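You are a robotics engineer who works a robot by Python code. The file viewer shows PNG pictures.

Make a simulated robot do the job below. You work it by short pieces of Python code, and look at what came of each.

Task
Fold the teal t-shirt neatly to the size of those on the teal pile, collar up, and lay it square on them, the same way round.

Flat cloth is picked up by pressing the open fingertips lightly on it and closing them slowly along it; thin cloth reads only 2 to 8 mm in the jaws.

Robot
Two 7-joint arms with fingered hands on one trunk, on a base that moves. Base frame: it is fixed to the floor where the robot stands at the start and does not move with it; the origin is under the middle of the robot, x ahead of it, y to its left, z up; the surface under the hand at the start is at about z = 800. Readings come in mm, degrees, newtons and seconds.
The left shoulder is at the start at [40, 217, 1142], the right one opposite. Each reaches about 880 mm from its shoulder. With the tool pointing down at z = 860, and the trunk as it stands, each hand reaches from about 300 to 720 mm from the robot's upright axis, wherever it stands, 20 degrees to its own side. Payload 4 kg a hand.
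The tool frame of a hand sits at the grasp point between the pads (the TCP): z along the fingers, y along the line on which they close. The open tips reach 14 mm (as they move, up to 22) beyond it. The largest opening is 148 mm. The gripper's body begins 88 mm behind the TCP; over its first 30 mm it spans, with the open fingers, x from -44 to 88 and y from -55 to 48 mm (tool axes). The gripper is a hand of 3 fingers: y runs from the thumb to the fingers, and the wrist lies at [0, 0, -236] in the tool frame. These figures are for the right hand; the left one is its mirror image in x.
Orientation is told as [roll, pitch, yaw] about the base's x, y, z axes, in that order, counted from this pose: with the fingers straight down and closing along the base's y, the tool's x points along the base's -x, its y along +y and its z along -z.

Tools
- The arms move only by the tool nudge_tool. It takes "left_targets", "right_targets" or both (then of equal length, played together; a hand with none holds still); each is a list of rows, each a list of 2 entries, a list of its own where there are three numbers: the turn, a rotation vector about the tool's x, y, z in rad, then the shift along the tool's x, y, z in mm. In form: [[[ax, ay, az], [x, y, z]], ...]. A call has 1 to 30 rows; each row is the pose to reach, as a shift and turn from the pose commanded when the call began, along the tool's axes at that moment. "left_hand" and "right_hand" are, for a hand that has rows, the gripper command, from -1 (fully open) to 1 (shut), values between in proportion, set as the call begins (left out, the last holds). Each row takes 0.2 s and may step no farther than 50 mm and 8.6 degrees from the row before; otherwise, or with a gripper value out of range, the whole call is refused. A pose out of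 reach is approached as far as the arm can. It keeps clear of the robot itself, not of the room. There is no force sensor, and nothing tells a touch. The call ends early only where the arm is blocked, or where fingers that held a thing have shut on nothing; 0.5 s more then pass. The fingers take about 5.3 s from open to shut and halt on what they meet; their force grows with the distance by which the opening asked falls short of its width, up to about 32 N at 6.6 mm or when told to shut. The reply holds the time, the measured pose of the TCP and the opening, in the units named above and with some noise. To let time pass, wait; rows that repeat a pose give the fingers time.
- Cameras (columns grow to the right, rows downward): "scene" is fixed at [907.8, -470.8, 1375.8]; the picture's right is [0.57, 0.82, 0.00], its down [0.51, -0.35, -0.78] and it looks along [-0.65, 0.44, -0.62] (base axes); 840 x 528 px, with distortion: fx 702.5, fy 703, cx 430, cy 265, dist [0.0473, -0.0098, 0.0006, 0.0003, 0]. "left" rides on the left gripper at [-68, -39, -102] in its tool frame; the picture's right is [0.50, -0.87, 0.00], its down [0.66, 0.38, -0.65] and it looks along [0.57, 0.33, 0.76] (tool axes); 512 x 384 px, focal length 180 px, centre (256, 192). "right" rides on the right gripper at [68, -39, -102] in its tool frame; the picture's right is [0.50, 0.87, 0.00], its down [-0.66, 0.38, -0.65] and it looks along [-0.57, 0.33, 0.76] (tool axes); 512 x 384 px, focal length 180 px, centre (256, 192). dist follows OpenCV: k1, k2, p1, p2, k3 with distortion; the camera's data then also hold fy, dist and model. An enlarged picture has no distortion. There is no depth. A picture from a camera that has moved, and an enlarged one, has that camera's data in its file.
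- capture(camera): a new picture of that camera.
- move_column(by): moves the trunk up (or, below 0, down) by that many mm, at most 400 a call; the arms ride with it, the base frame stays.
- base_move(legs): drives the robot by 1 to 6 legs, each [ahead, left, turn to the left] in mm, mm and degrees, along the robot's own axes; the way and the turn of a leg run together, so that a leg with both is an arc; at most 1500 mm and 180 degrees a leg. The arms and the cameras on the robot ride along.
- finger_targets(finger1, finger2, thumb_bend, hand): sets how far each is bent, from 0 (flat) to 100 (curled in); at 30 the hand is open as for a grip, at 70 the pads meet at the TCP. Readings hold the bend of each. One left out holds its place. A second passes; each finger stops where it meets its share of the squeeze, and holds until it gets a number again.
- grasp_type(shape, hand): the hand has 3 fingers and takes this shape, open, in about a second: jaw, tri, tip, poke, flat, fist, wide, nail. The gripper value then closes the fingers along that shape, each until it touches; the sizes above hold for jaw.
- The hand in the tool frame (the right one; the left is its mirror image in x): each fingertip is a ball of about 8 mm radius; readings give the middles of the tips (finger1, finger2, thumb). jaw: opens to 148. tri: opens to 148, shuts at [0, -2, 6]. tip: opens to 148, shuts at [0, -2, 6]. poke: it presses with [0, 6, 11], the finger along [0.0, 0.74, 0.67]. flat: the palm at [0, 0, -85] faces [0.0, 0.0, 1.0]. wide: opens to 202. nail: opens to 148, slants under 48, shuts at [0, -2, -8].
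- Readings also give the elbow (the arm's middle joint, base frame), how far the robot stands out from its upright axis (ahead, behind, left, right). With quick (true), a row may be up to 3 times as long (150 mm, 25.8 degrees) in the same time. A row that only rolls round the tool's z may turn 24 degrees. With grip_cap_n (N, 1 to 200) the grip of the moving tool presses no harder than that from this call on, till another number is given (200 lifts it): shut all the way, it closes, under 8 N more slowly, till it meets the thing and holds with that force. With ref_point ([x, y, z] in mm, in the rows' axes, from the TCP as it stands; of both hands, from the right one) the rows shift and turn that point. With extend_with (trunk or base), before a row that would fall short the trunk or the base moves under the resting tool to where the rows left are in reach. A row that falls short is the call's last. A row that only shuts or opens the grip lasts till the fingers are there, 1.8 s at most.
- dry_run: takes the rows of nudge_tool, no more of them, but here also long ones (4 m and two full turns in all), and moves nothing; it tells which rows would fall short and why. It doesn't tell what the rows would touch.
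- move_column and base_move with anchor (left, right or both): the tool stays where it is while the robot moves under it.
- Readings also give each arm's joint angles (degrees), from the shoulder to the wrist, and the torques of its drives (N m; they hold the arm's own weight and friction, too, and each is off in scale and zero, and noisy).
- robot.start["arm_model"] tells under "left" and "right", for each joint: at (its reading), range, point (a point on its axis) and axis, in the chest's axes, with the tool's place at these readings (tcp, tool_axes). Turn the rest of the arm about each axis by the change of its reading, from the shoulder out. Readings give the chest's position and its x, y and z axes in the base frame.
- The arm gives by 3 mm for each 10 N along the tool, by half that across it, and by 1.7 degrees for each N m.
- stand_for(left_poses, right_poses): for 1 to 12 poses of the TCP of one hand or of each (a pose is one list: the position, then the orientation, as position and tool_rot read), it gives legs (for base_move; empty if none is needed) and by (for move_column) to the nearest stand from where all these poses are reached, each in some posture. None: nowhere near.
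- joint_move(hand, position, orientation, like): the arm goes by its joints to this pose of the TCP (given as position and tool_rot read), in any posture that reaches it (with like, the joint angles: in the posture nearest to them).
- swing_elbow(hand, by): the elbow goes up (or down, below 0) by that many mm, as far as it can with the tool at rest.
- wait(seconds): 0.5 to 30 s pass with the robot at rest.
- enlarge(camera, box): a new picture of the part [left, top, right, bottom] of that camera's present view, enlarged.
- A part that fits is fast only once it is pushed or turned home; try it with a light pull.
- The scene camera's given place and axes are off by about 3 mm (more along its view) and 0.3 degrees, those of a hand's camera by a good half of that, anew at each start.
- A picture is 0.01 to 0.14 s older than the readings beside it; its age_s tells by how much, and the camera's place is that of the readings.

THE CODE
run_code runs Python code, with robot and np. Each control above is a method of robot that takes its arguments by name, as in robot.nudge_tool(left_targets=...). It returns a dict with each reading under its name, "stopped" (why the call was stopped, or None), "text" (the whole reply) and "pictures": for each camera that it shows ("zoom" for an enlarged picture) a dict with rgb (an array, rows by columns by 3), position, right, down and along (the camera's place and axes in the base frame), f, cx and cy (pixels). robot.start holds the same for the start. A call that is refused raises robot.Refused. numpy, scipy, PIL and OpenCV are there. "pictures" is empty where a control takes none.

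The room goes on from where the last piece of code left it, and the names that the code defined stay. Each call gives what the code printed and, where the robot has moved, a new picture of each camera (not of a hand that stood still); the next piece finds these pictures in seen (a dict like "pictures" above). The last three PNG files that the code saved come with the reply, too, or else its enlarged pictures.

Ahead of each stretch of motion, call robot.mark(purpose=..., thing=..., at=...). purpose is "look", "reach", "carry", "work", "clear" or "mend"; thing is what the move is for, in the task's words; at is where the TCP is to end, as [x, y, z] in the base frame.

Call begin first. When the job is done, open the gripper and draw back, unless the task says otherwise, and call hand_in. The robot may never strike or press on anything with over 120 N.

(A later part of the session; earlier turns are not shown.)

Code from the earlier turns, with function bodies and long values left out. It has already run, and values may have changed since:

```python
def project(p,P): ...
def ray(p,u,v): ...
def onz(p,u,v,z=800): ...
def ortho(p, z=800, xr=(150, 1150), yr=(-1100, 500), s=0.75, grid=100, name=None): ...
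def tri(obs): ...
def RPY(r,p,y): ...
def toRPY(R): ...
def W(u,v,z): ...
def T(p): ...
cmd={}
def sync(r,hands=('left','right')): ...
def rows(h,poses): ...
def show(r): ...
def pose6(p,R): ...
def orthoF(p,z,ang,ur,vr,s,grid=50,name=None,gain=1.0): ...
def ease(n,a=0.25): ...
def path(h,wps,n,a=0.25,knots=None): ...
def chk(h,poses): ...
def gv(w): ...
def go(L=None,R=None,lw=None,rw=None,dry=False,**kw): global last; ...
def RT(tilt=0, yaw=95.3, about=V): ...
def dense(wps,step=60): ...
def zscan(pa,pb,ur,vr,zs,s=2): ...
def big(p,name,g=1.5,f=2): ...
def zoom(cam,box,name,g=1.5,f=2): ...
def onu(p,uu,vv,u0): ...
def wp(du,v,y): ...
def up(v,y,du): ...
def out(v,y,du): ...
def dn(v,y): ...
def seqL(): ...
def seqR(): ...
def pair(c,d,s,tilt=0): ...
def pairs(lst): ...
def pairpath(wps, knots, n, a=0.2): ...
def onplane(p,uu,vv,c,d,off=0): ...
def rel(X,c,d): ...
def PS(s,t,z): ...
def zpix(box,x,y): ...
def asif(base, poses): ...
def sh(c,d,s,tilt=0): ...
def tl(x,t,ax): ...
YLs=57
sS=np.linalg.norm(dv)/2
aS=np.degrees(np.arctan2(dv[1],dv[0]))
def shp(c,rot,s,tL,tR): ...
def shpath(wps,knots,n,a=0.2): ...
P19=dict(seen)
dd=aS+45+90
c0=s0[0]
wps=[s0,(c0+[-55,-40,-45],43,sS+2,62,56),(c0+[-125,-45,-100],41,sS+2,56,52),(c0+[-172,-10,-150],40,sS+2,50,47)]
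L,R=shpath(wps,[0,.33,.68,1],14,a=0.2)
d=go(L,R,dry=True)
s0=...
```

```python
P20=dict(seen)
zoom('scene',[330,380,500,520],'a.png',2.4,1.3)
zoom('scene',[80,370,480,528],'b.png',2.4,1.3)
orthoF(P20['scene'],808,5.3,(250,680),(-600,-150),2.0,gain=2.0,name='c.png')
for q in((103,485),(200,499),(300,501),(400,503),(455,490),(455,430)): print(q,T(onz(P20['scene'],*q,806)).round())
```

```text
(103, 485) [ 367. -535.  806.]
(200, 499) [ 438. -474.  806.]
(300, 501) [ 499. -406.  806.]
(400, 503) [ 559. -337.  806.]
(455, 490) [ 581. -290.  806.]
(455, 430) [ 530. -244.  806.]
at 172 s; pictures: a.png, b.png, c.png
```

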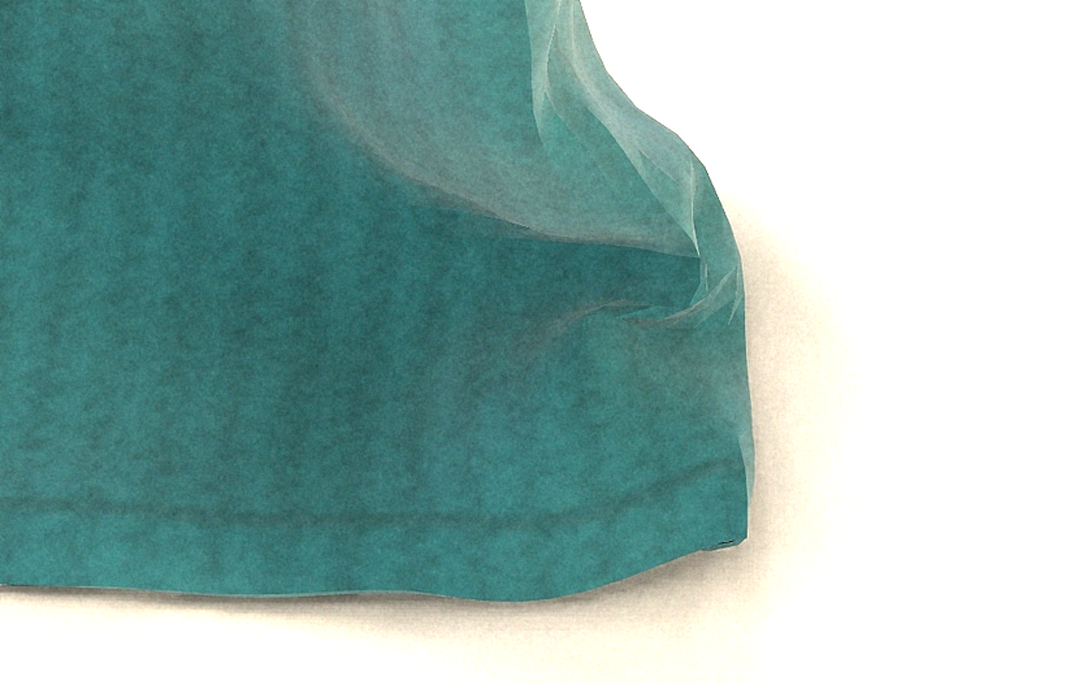

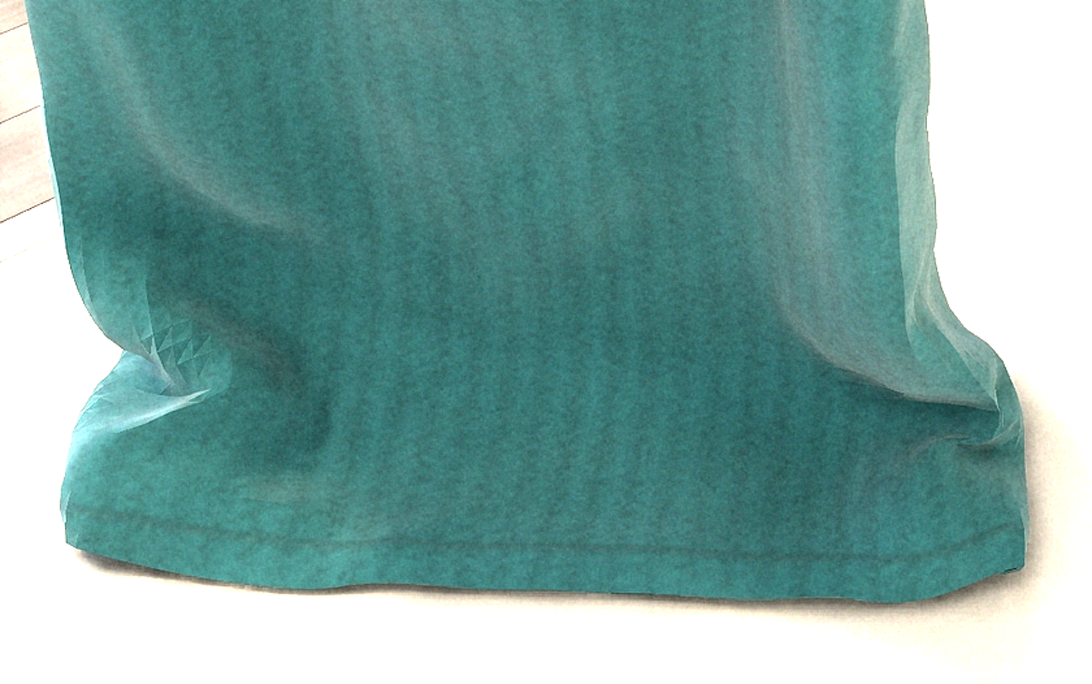

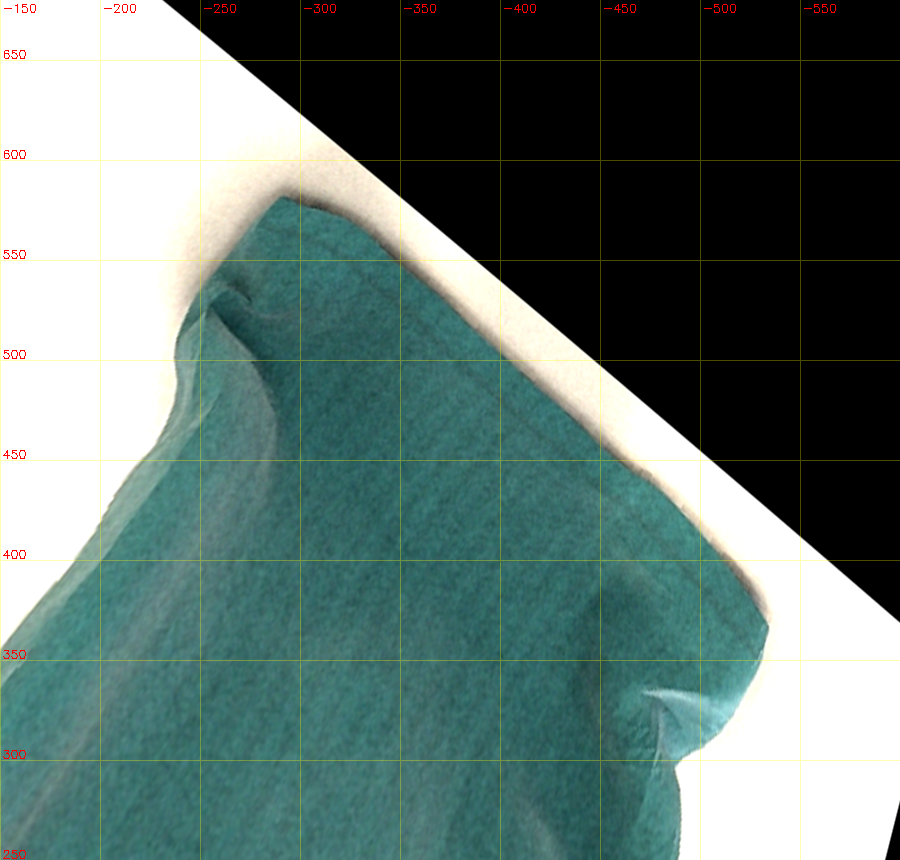

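```python
def yawof(h): return cmd[h][1]
pL,RL=cmd['left']; pR,RR=cmd['right']
L1=path('left',[(pL+W(-15,20,-25),RL)],8,a=0.2); R1=path('right',[(pR+W(-10,-12,-15),RR)],8,a=0.2)
d=go(L1,R1,dry=True)
if 'every row is in reach' in d['text']:
    robot.mark(purpose='clear',thing='teal t-shirt',at=R1[-1][0].round().tolist())
    r=go(L1,R1,rw=56)
    YRh=173
    L=path('left',[(W(392,-172,1250),RT(35,YLs+35))],26,a=0.3)
    R=path('right',[(W(340,-510,1270),RT(30,125)),(W(500,-510,1060),RT(10,150)),(W(575,-365,890),RT(0,YRh))],26,a=0.18,knots=[0,.25,.62,1])
    d=go(L,R,dry=True)
```

```text
{'left': (np.float64(5.5), np.float64(0.0)), 'right': (np.float64(3.4), np.float64(0.0))}
every row is in reach
left fingertips at the last pose, as now bent (base frame): [[452.0, -182.0, 1311.0], [451.0, -197.0, 1309.0], [460.0, -188.0, 1320.0]]
right fingertips at the last pose, as now bent (base frame): [[317.0, -388.0, 1321.0], [317.0, -379.0, 1318.0], [326.0, -378.0, 1331.0]]
t 178.0 stopped None base [27.4, -222.4, -0.0] chest [32.9, -224.8, 1141.6]
left [449.0, -189.1, 1317.8] uvz [ 429.6 -229.8 1317.8] [-50.3, 1.2, 96.4] w 0.0 tips [[-7.5, 2.2, 6.6], [8.3, 5.8, 6.5], [0.7, -9.1, 6.7]] bend [70.0, 69.0, 70.0] 
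   q [147.7, 17.4, -88.1, 108.9, -121.6, 117.9, 57.0] tq [11.51, 2.89, 3.28, -3.95, -0.7, -0.43, 0.14] elbow [260.0, 73.0, 1445.0]
right [313.4, -383.5, 1327.2] uvz [ 276.6 -410.8 1327.2] [-45.6, 13.6, 108.5] w 57.8 tips [[32.4, 18.8, 5.7], [-30.8, 17.7, 6.0], [-0.5, -35.8, 6.0]] bend [54.0, 55.0, 54.0] 
   q [149.2, 40.1, -64.1, 125.7, -112.2, 135.4, 19.8] tq [5.02, -3.54, 2.82, -3.28, -0.62, -0.38, -0.05] elbow [210.0, -655.0, 1404.0]
left meas-cmd [-2.4  0.4  0.8]
right meas-cmd [-1.9 -1.2  0.2]
{'left': (np.float64(5.4), np.float64(0.9)), 'right': (np.float64(38.3), np.float64(4.0))}
every row is in reach
left fingertips at the last pose, as now bent (base frame): [[405.0, -128.0, 1243.0], [403.0, -143.0, 1242.0], [416.0, -134.0, 1250.0]]
right fingertips at the last pose, as now bent (base frame): [[635.0, -333.0, 885.0], [573.0, -324.0, 884.0], [610.0, -274.0, 885.0]]
at 178 s; pictures: scene, right, left
```

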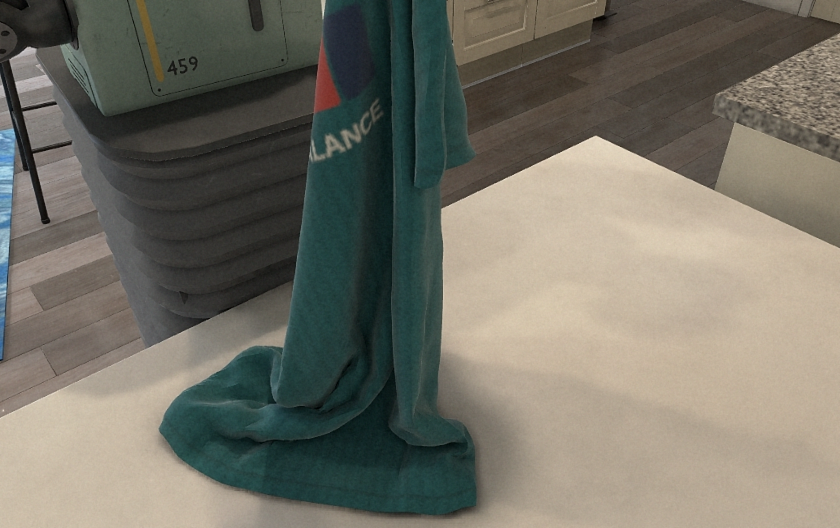

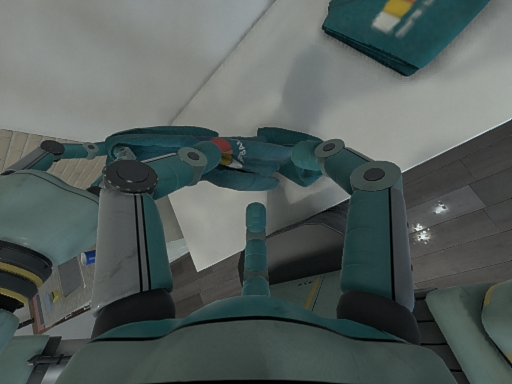

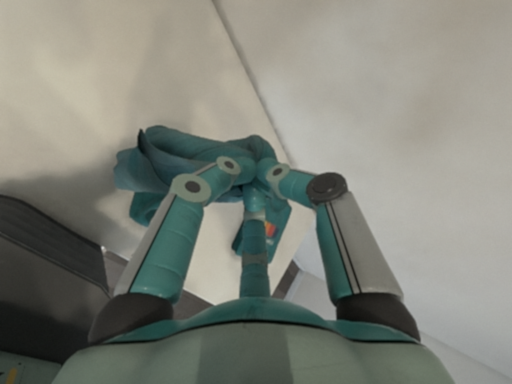

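```python
for q in((476,507),(440,516),(350,508),(270,497)): print(q,T(onz(seen['scene'],*q,806)).round())
L=path('left',[(W(385,-125,1252),RT(35,YLs+30))],26,a=0.3)
R=path('right',[(W(340,-510,1270),RT(30,125)),(W(510,-500,1060),RT(10,152)),(W(592,-342,880),RT(0,180))],26,a=0.18,knots=[0,.25,.62,1])
d=go(L,R,dry=True)
if 'every row is in reach' in d['text']:
    robot.mark(purpose='reach',thing='teal t-shirt',at=R[-1][0].round().tolist())
    r=go(L,R)
```

```text
(476, 507) [ 607. -287.  806.]
(440, 516) [ 593. -318.  806.]
(350, 508) [ 534. -375.  806.]
(270, 497) [ 478. -424.  806.]
{'left': (np.float64(7.3), np.float64(1.0)), 'right': (np.float64(39.2), np.float64(4.2))}
every row is in reach
left fingertips at the last pose, as now bent (base frame): [[395.0, -81.0, 1245.0], [391.0, -96.0, 1243.0], [404.0, -89.0, 1252.0]]
right fingertips at the last pose, as now bent (base frame): [[653.0, -304.0, 875.0], [590.0, -303.0, 875.0], [620.0, -249.0, 875.0]]
t 189.5 stopped None base [27.4, -222.4, -0.0] chest [34.8, -223.5, 1141.6]
left [393.2, -89.1, 1252.1] uvz [ 383.3 -125.  1252.1] [-35.0, -4.6, 88.7] w 0.0 tips [[-7.5, 2.2, 6.6], [8.3, 5.8, 6.5], [0.7, -9.1, 6.7]] bend [70.0, 69.0, 70.0] 
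   q [145.0, 34.4, -84.8, 123.3, -108.5, 120.5, 45.6] tq [9.93, -2.47, 2.71, -4.5, -0.5, -0.4, 0.1] elbow [250.0, 174.0, 1405.0]
right [620.9, -285.1, 880.3] uvz [ 591.9 -341.2  880.3] [-0.1, 0.1, -179.9] w 57.6 tips [[32.4, 18.8, 5.7], [-30.8, 17.7, 6.0], [-0.5, -35.8, 6.0]] bend [54.0, 55.0, 54.0] 
   q [92.6, 13.0, -100.0, 68.3, -114.4, 98.4, -65.5] tq [15.7, 0.82, 7.08, 0.84, -0.05, 0.23, 0.02] elbow [432.0, -494.0, 1154.0]
left meas-cmd [-1.7 -0.2  0.1]
right meas-cmd [-0.2  0.8  0.3]
at 190 s; pictures: scene, right, left
```

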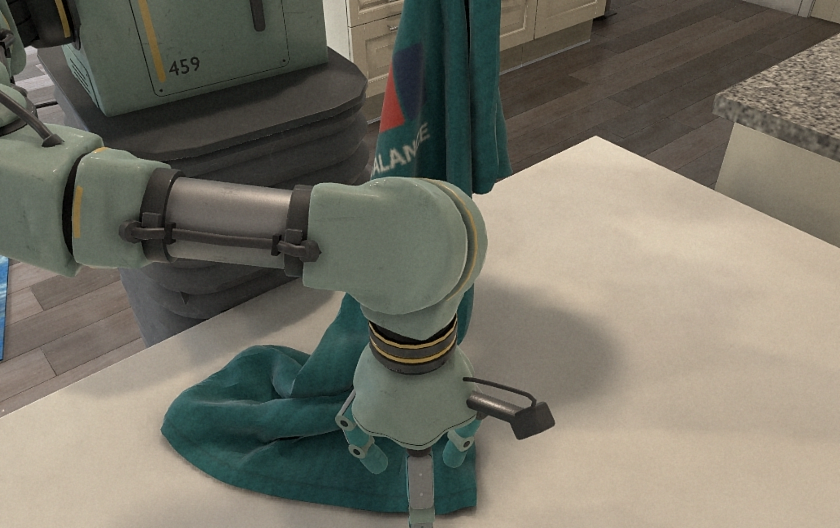

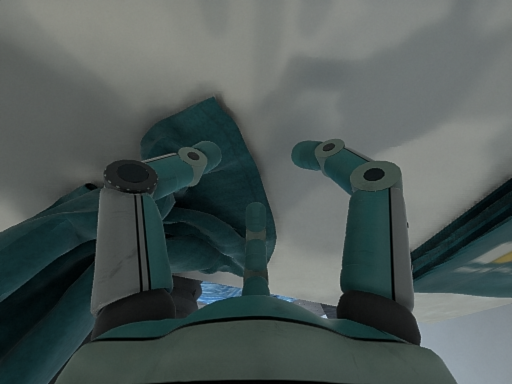

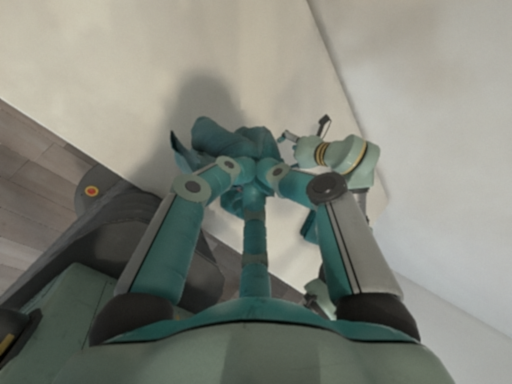

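```python
P21=dict(seen)
zr=zoom('right',[130,80,290,230],'a.png',2.6)
zoom('scene',[380,440,520,528],'b.png',2.6,1.3)
orthoF(zr,806,5.3,(480,660),(-420,-220),4.5,grid=20,gain=2.4,name='c.png')
X,e=tri([(P21['scene'],476,507),(P21['right'],216,96)]); print(T(X).round(),e)
```

```text
[ 615. -294.  823.] [array([0.9, 0.5]), array([0.1, 1.3])]
at 191 s; pictures: a.png, b.png, c.png
```

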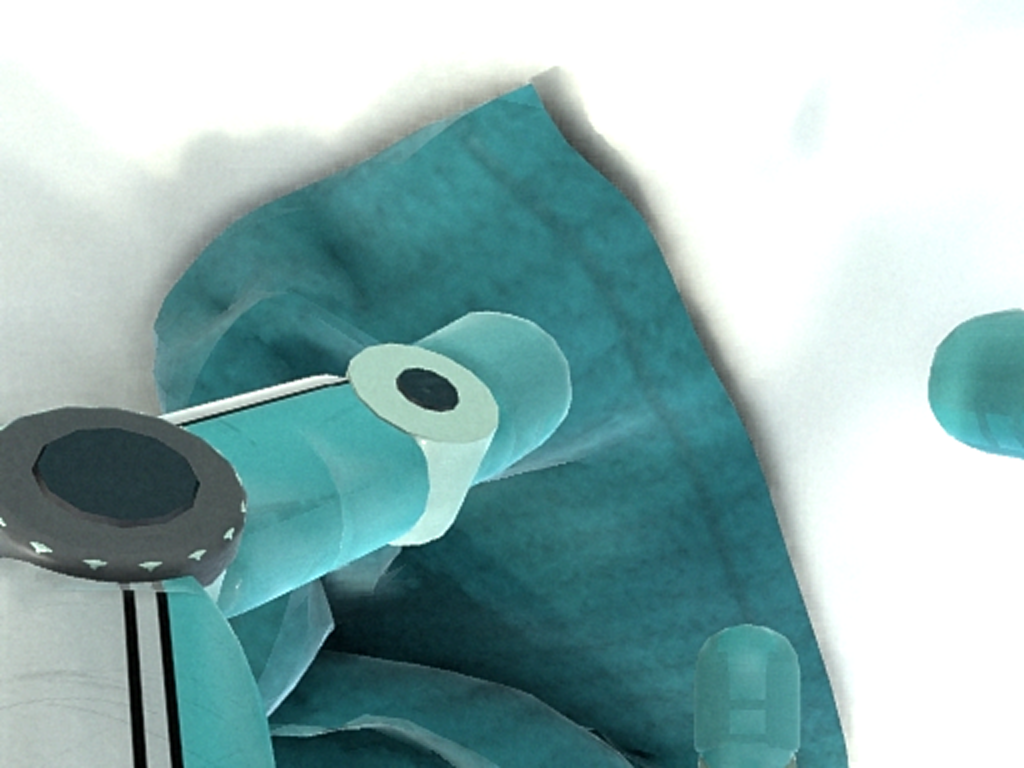

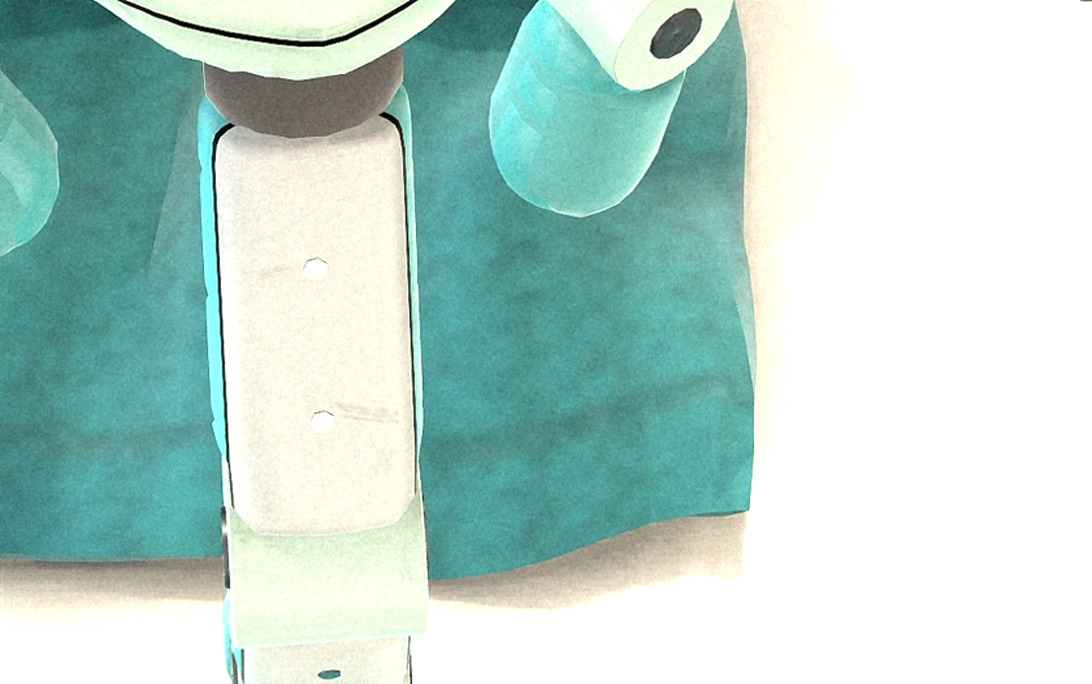

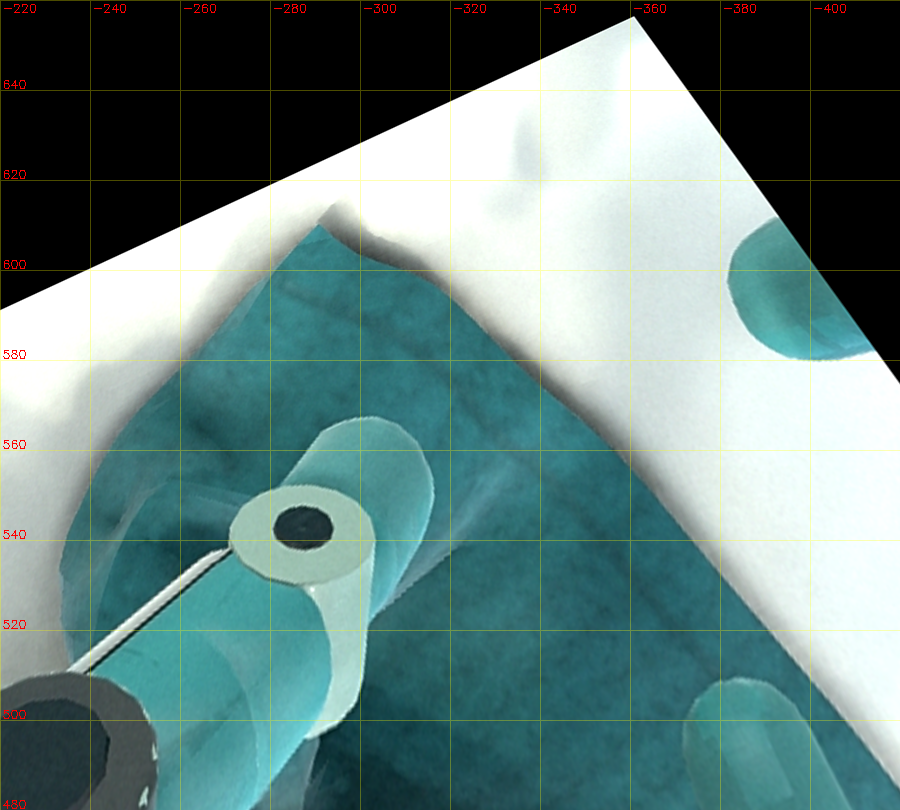

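```python
YRh=171
R=path('right',[(W(600,-300,850),RT(0,YRh+2)),(W(601,-297,815),RT(0,YRh))],9,a=0.4,knots=[0,.6,1])
d=go(None,R,dry=True)
if 'every row is in reach' in d['text']:
    robot.mark(purpose='reach',thing='teal t-shirt',at=R[-1][0].round().tolist())
    r=go(None,R)
    zoom('right',[130,70,350,260],'a.png',2.4); zoom('scene',[390,420,550,528],'b.png',2.4,1.3)
```

```text
{'right': (np.float64(15.8), np.float64(2.2))}
every row is in reach
right fingertips at the last pose, as now bent (base frame): [[654.0, -263.0, 810.0], [592.0, -252.0, 810.0], [631.0, -204.0, 810.0]]
t 193.4 stopped None base [27.3, -222.4, -0.0] chest [34.1, -223.1, 1143.8]
left [392.7, -88.9, 1252.1] uvz [ 382.8 -124.8 1252.1] [-35.0, -4.6, 88.6] w 0.0 tips [[-7.5, 2.2, 6.6], [8.3, 5.8, 6.5], [0.7, -9.1, 6.7]] bend [70.0, 69.0, 70.0] 
   q [144.8, 34.5, -84.7, 123.7, -108.7, 120.3, 46.0] tq [9.77, -1.76, 2.72, -4.21, -0.42, -0.41, 0.03] elbow [251.0, 174.0, 1406.0]
right [625.2, -239.0, 818.3] uvz [ 600.5 -295.7  818.3] [0.1, 0.0, 171.2] w 57.8 tips [[32.4, 18.8, 5.7], [-31.3, 18.6, 4.8], [-0.5, -35.8, 6.0]] bend [54.0, 55.0, 54.0] 
   q [84.6, 4.7, -98.2, 57.7, -119.0, 95.5, -56.7] tq [14.3, -0.26, 5.74, 0.74, -0.17, -0.12, 0.06] elbow [434.0, -441.0, 1106.0]
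left meas-cmd [-2.2  0.   0.1]
right meas-cmd [-0.7  1.2  3.3]
at 193 s; pictures: scene, right, a.png, b.png
```

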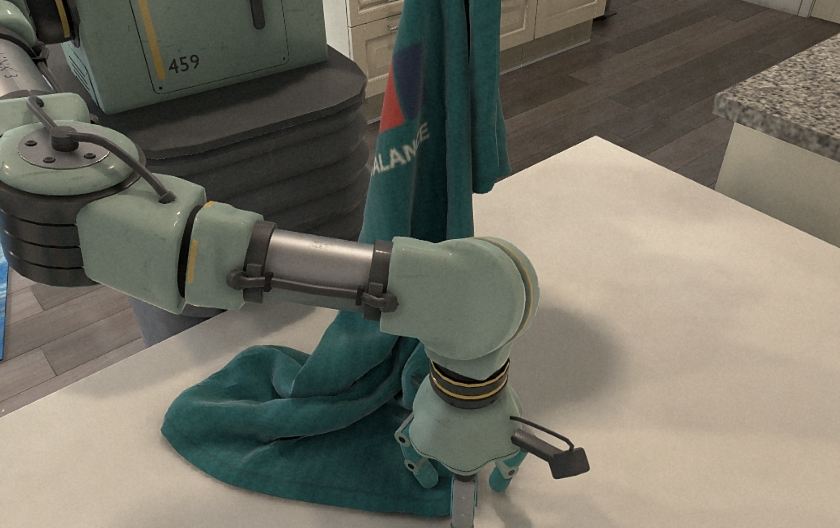

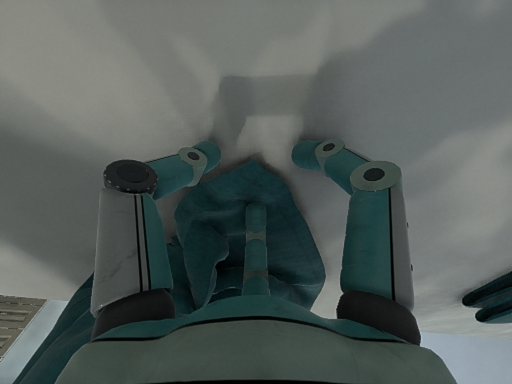

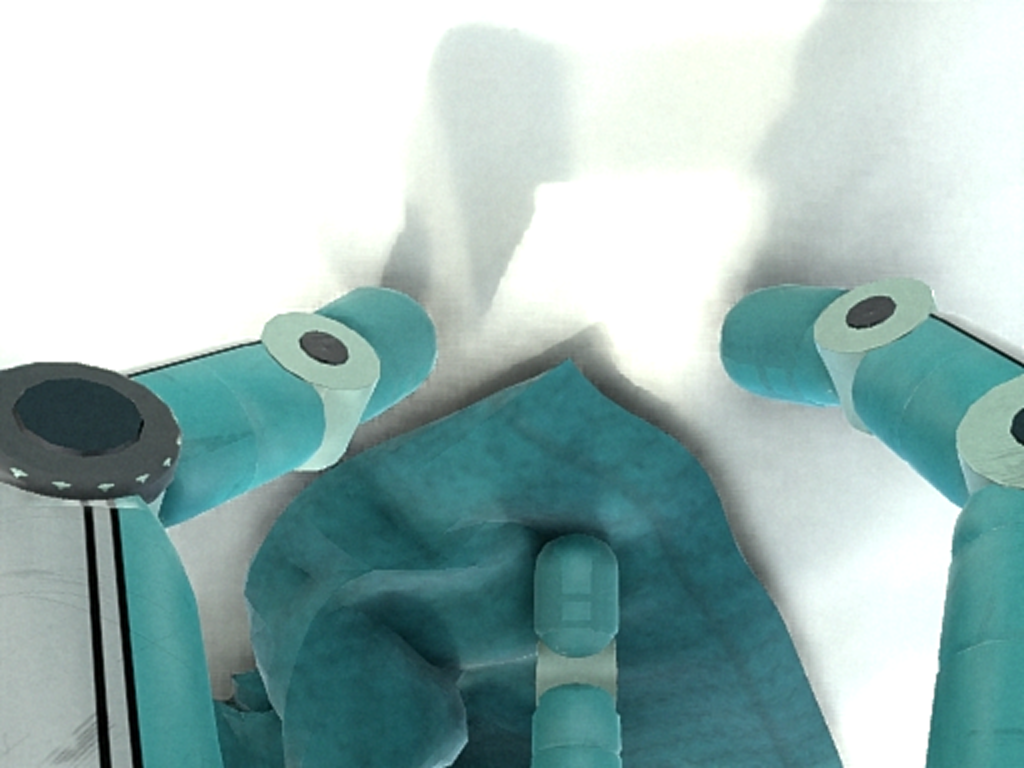

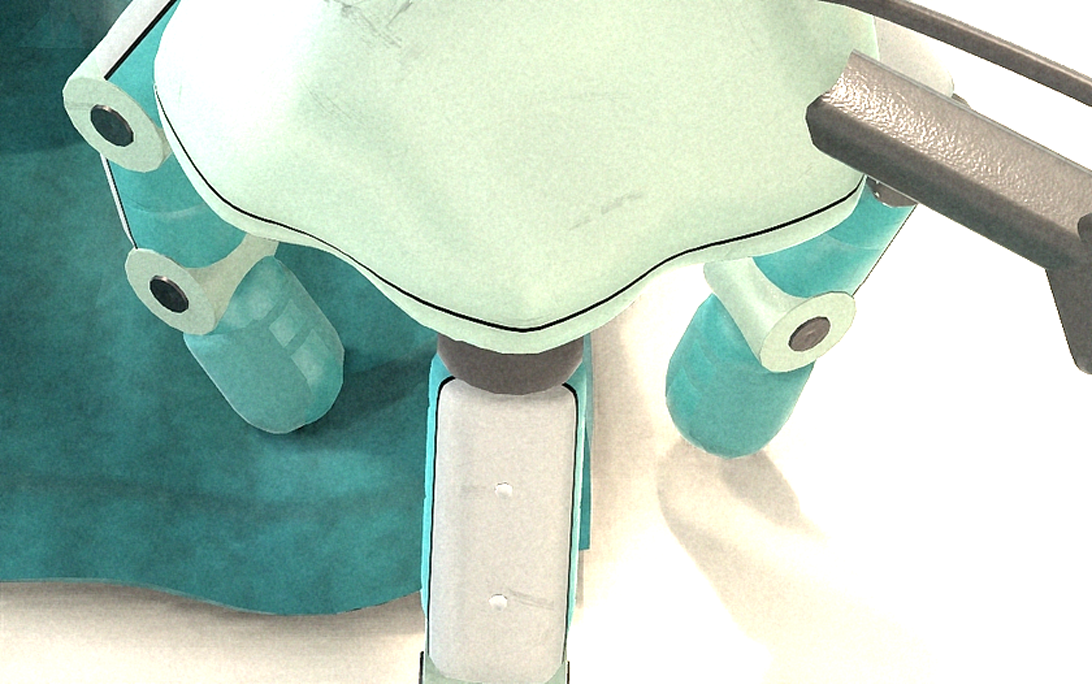

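```python
robot.mark(purpose='work',thing='teal t-shirt',at=W(578,-304,816).round().tolist())
R=path('right',[(W(578,-304,815.5),RT(0,YRh))],11,a=0.1)
r=go(None,R+R[-1:],rw=0)
zoom('right',[150,90,350,260],'a.png',2.4); zoom('scene',[370,420,530,528],'b.png',2.4,1.3)
```

```text
t 196.5 stopped None base [27.4, -222.4, -0.0] chest [34.2, -223.1, 1143.8]
left [392.9, -88.9, 1252.1] uvz [ 383.  -124.8 1252.1] [-35.0, -4.5, 88.7] w 0.0 tips [[-7.5, 2.2, 6.6], [8.3, 5.8, 6.5], [0.7, -9.1, 6.7]] bend [70.0, 69.0, 70.0] 
   q [144.8, 34.5, -84.7, 123.6, -108.6, 120.3, 46.0] tq [11.08, -1.77, 2.73, -3.93, -0.42, -0.41, 0.03] elbow [251.0, 174.0, 1406.0]
right [604.5, -248.0, 819.3] uvz [ 579.  -302.8  819.3] [-0.1, 0.3, 171.2] w 0.0 tips [[6.1, 2.5, 6.4], [-9.9, 4.6, 4.2], [-0.6, -8.2, 6.4]] bend [70.0, 69.0, 70.0] 
   q [84.9, 9.0, -98.1, 67.7, -120.4, 95.1, -50.7] tq [13.1, 0.47, 5.58, 2.12, 0.07, 0.35, 0.06] elbow [433.0, -468.0, 1108.0]
left meas-cmd [-2.   0.   0.1]
right meas-cmd [0.9 1.3 3.8]
at 197 s; pictures: scene, right, a.png, b.png
```

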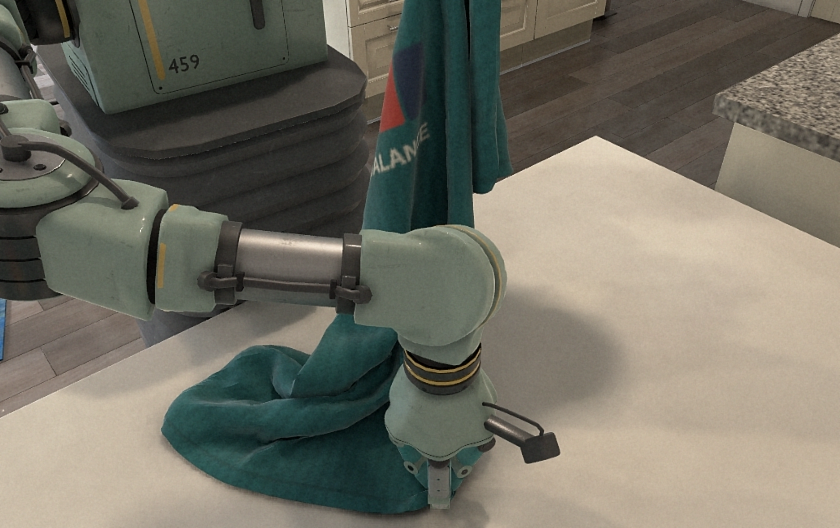

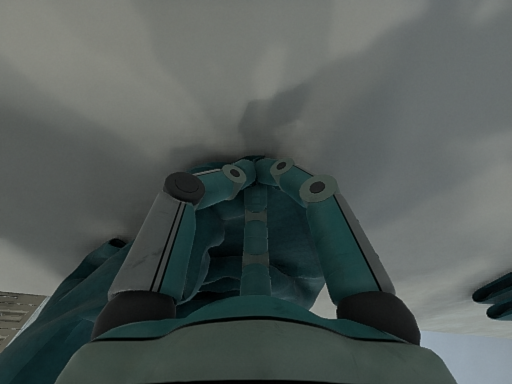

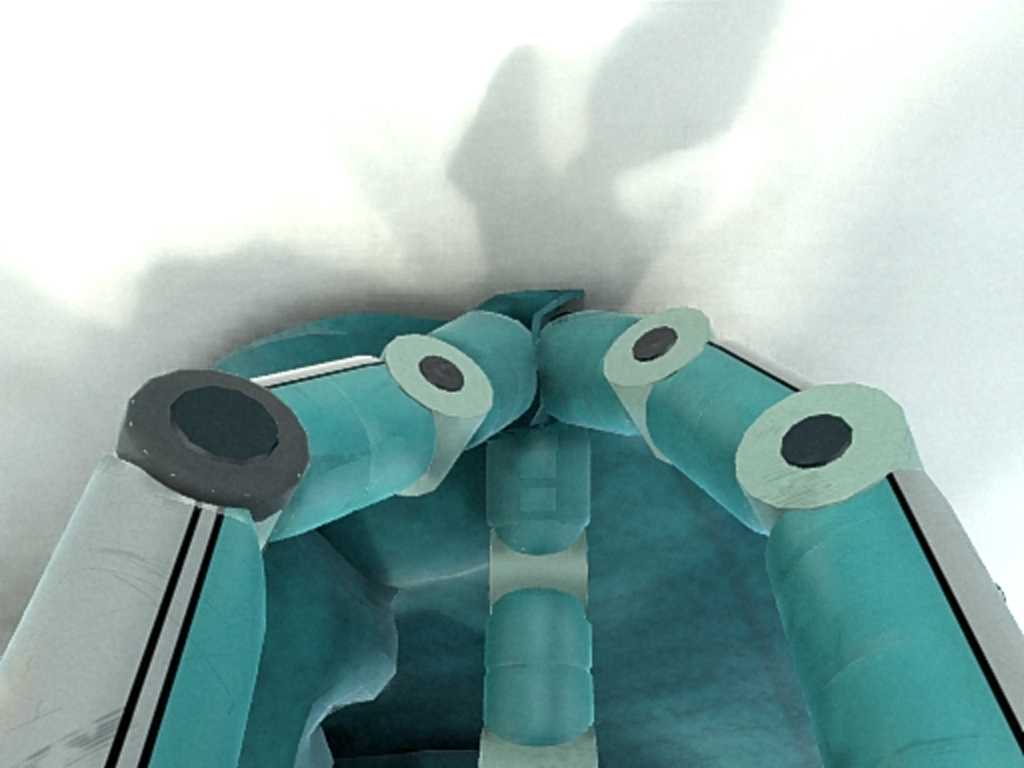

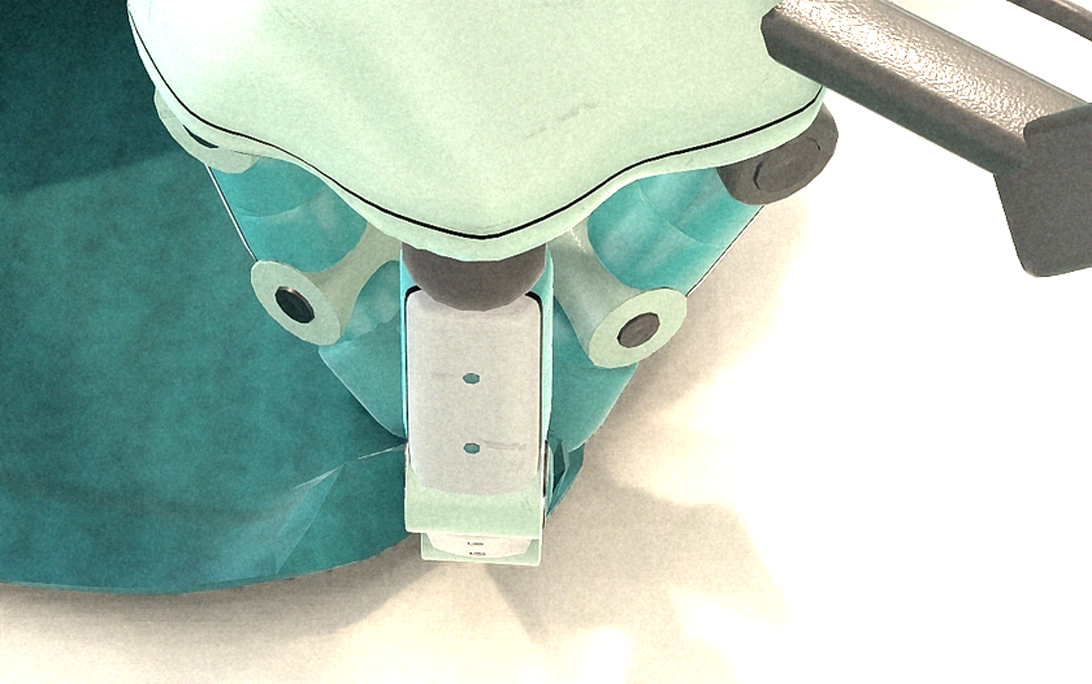

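```python
robot.mark(purpose='work',thing='teal t-shirt',at=W(580,-325,890).round().tolist())
R=path('right',[(W(580,-325,890),RT(0,YRh-8))],6,a=0.4)
r=go(None,R)
zoom('right',[130,70,370,280],'a.png',2.4); zoom('scene',[330,370,550,528],'b.png',2.4,1.3)
```

```text
t 199.2 stopped None base [27.4, -222.4, -0.0] chest [34.8, -223.3, 1143.8]
left [393.2, -89.1, 1252.1] uvz [ 383.3 -125.  1252.1] [-35.0, -4.6, 88.7] w 0.0 tips [[-7.5, 2.2, 6.6], [8.3, 5.8, 6.5], [0.7, -9.1, 6.7]] bend [70.0, 69.0, 70.0] 
   q [144.8, 34.5, -84.7, 123.7, -108.6, 120.3, 46.0] tq [10.27, -2.04, 3.33, -4.77, -0.45, -0.36, -0.01] elbow [251.0, 174.0, 1406.0]
right [606.7, -269.7, 890.7] uvz [ 579.2 -324.6  890.7] [-0.1, 0.2, 163.1] w 0.0 tips [[6.1, 2.5, 6.4], [-9.1, 5.0, 5.0], [-0.6, -8.2, 6.4]] bend [70.0, 69.0, 70.0] 
   q [92.1, 12.7, -97.0, 72.0, -117.8, 101.4, -45.6] tq [16.13, 0.25, 6.97, 1.08, 0.02, 0.31, 0.12] elbow [432.0, -492.0, 1154.0]
left meas-cmd [-1.7 -0.2  0.1]
right meas-cmd [-0.8  0.3  0.7]
at 200 s; pictures: scene, right, a.png, b.png
```

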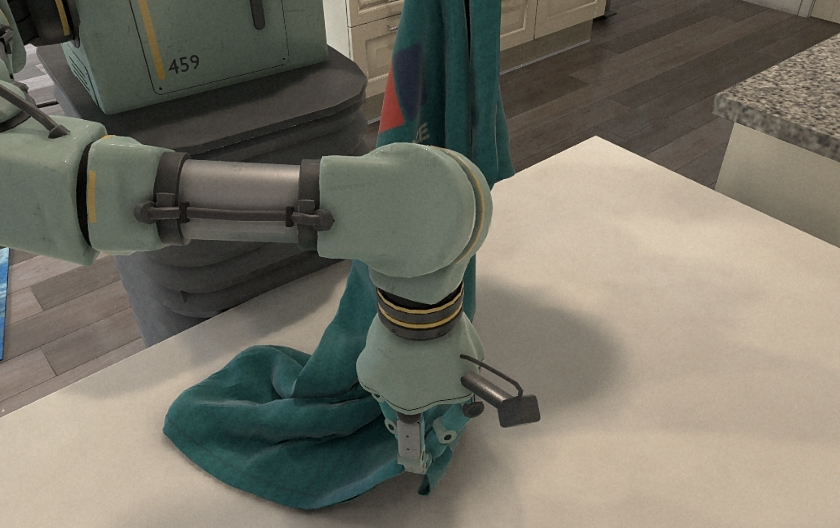

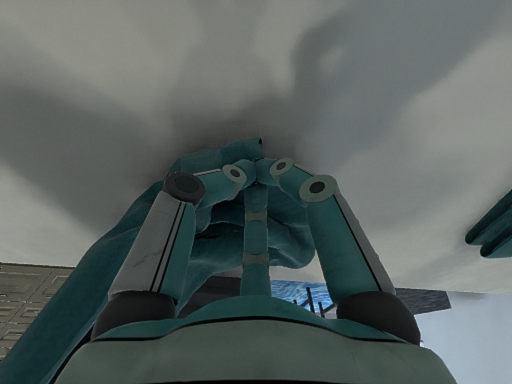

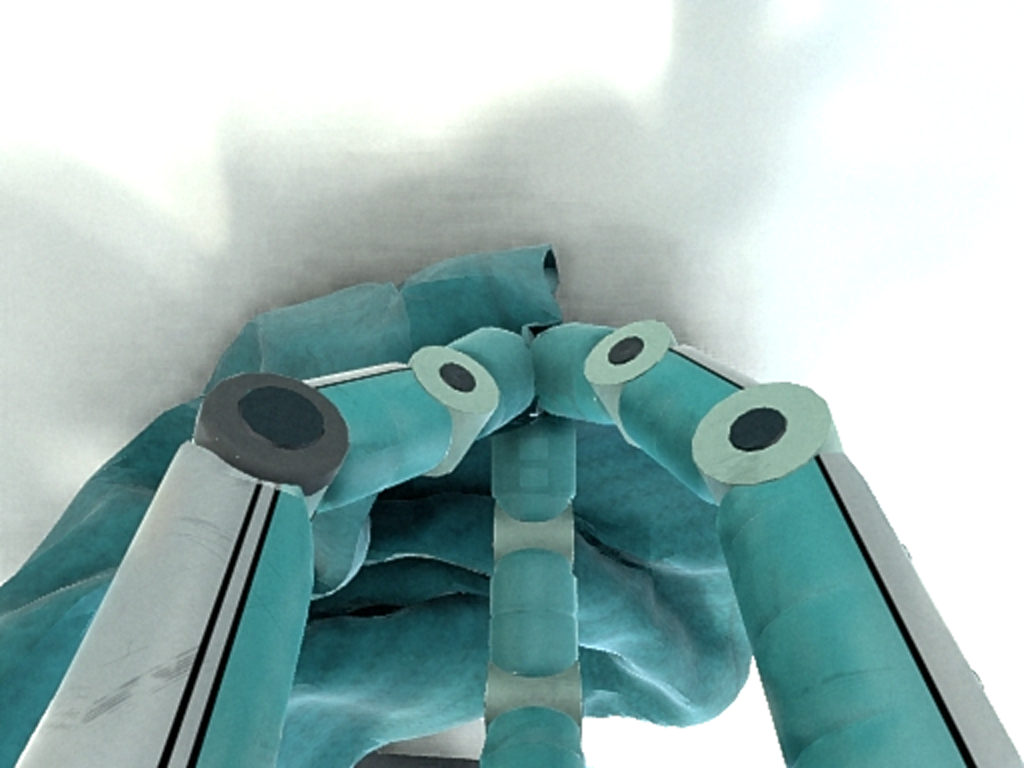

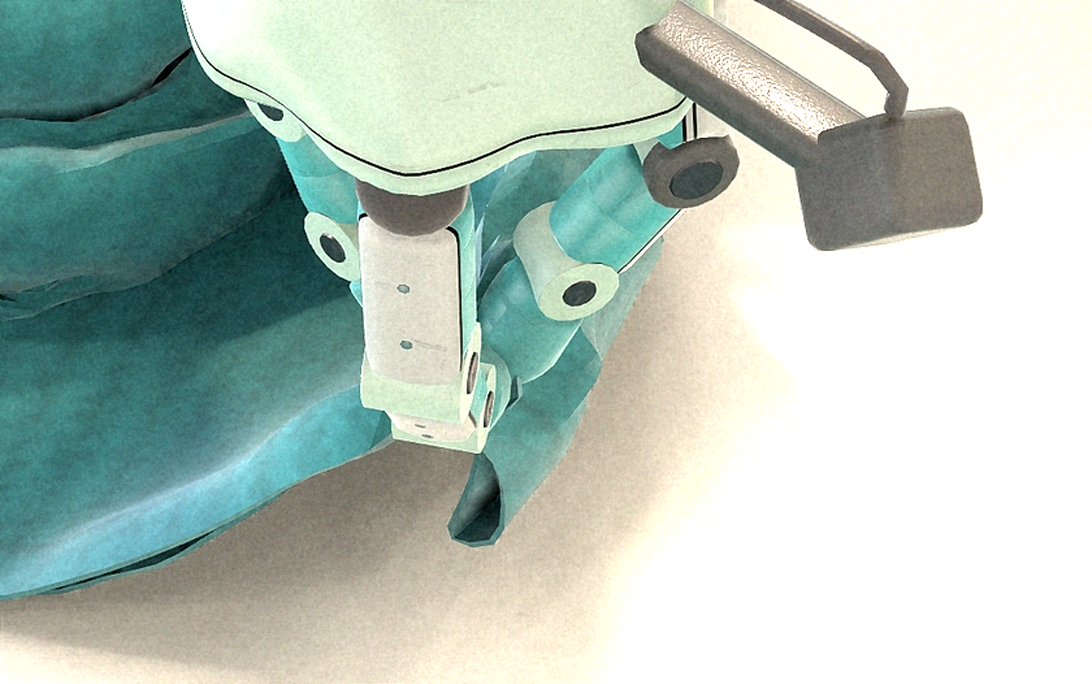

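```python
from PIL import Image
ps=robot.capture(camera='scene')['pictures']['scene']
pl=robot.capture(camera='left')['pictures']['left']
pr=robot.capture(camera='right')['pictures']['right']
Image.fromarray(ps['rgb']).save('s.png');Image.fromarray(pl['rgb']).resize((1024,768)).save('l.png');Image.fromarray(pr['rgb']).resize((1024,768)).save('r.png')
print({h:(T(cmd[h][0]).round(1), np.round(toRPY(cmd[h][1]),1)) for h in cmd})
```

```text
{'left': (array([ 385., -125., 1252.]), array([-34.7,  -4.7,  88.5])), 'right': (array([ 580., -325.,  890.]), array([  0.,   0., 163.]))}
at 200 s; pictures: s.png, l.png, r.png
```

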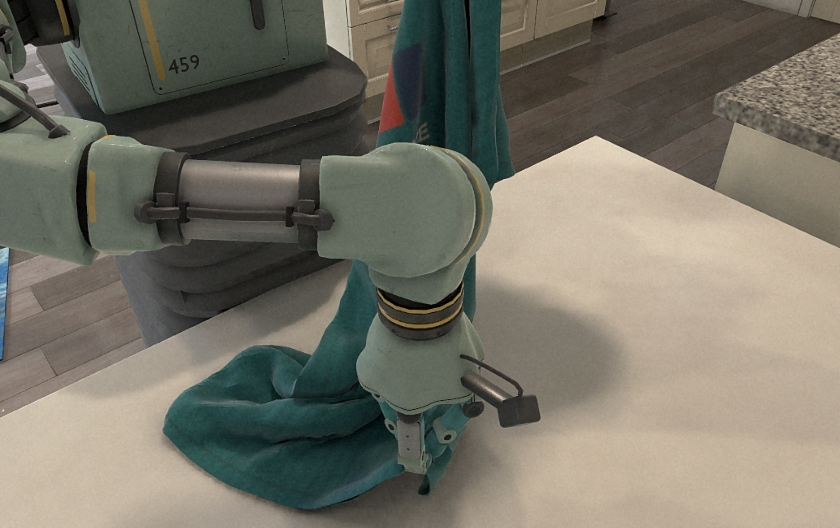

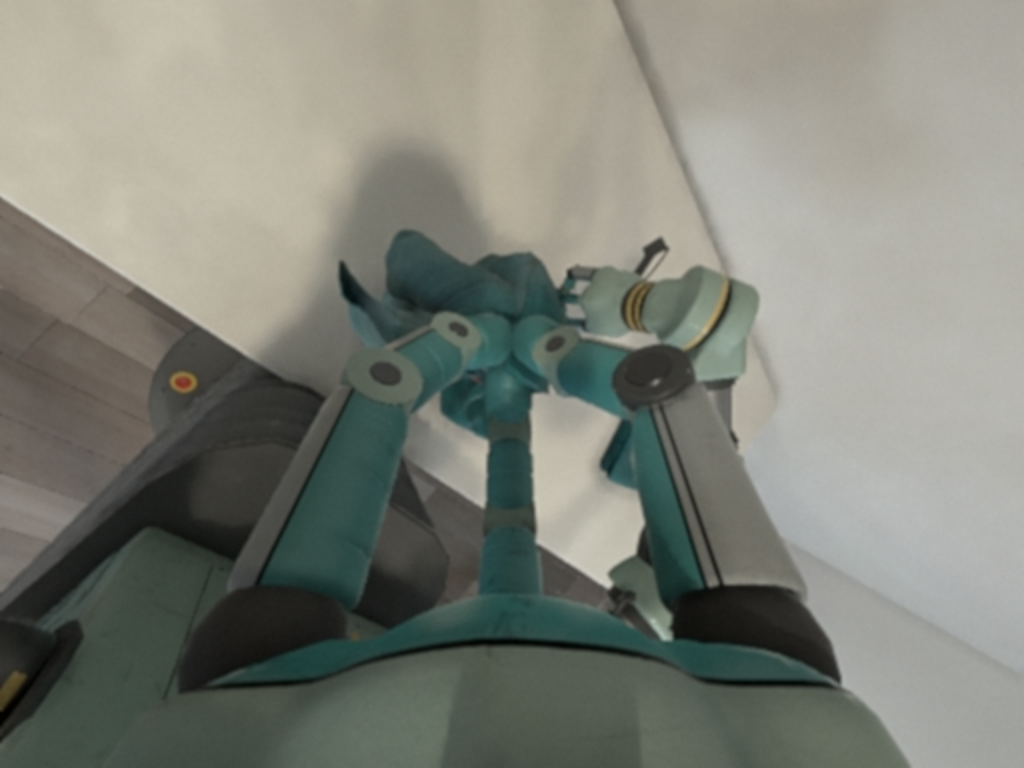

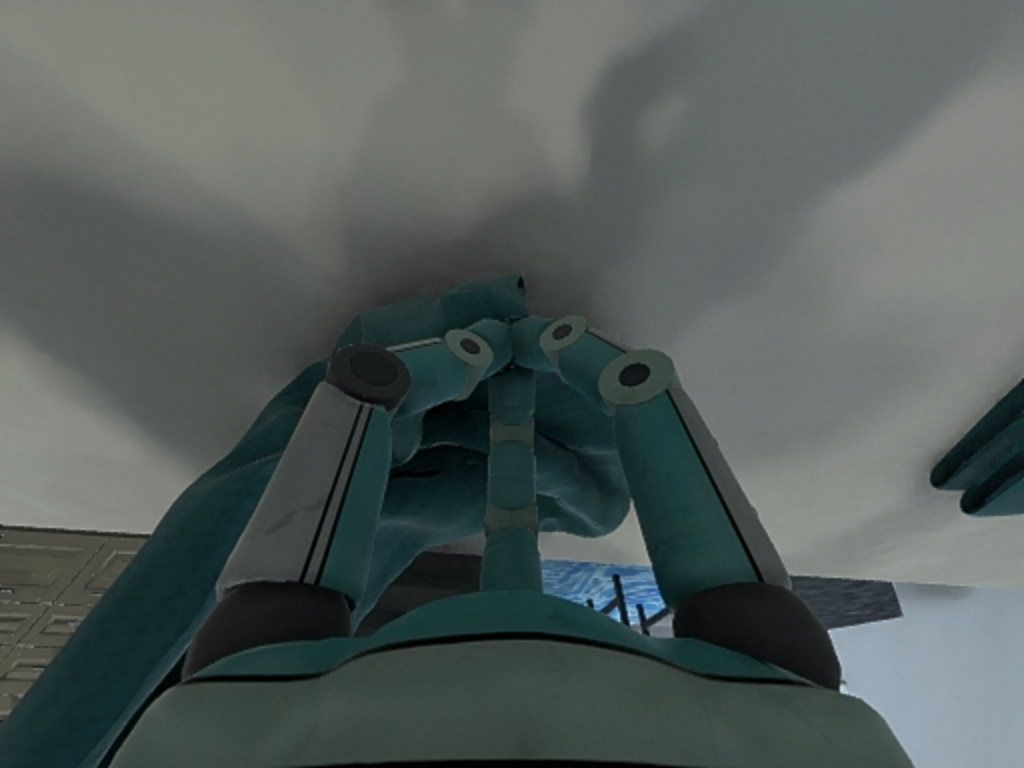

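```python
n=20
Lp=path('left',[(W(470,-45,1300),RT(33,76)),(W(575,75,1325),RT(30,63))],n,a=0.25,knots=[0,0.5,1])
Rp=path('right',[(W(578,-400,1140),RT(12,145)),(W(575,-520,1325),RT(30,125.3))],n,a=0.25,knots=[0,0.5,1])
print([round(np.linalg.norm(a[0]-b[0])) for a,b in zip(Lp,Rp)])
d=go(Lp,Rp,dry=True)
if 'every row is in reach' in d['text']:
    robot.mark(purpose='work',thing='teal t-shirt',at=Rp[-1][0].round().tolist())
    r=go(Lp,Rp)
```

```text
[455, 449, 439, 427, 414, 403, 397, 395, 397, 404, 416, 433, 454, 479, 509, 538, 562, 580, 591, 595]
{'left': (np.float64(22.2), np.float64(1.8)), 'right': (np.float64(35.7), np.float64(3.5))}
every row is in reach
left fingertips at the last pose, as now bent (base frame): [[567.0, 136.0, 1320.0], [559.0, 124.0, 1316.0], [574.0, 124.0, 1324.0]]
right fingertips at the last pose, as now bent (base frame): [[624.0, -472.0, 1319.0], [613.0, -461.0, 1316.0], [628.0, -461.0, 1323.0]]
t 204.1 stopped None base [27.4, -222.4, -0.0] chest [34.6, -223.5, 1141.6]
left [563.4, 128.3, 1325.5] uvz [ 572.8   75.7 1325.5] [-26.4, -15.4, 67.0] w 0.0 tips [[-7.5, 2.2, 6.6], [8.8, 4.3, 6.3], [0.7, -9.1, 6.7]] bend [70.0, 69.0, 70.0] 
   q [147.3, 43.5, -110.1, 74.7, -113.0, 117.3, -38.5] tq [14.21, -7.23, 3.76, -3.06, -0.29, -0.62, 0.04] elbow [232.0, 224.0, 1376.0]
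right [619.7, -465.1, 1325.4] uvz [ 574.1 -520.4 1325.4] [-26.8, 14.3, 121.8] w 0.3 tips [[6.1, 2.5, 6.4], [-10.5, 4.2, 5.4], [-0.4, -5.8, 4.9]] bend [70.0, 69.0, 71.0] 
   q [134.3, 31.1, -94.0, 64.3, -118.5, 119.0, -41.0] tq [12.82, -2.55, 5.32, -0.6, -0.33, -0.48, 0.13] elbow [306.0, -604.0, 1369.9]
left meas-cmd [-2.2  0.5  0.5]
right meas-cmd [-0.9 -0.4  0.4]
at 204 s; pictures: scene, right, left
```

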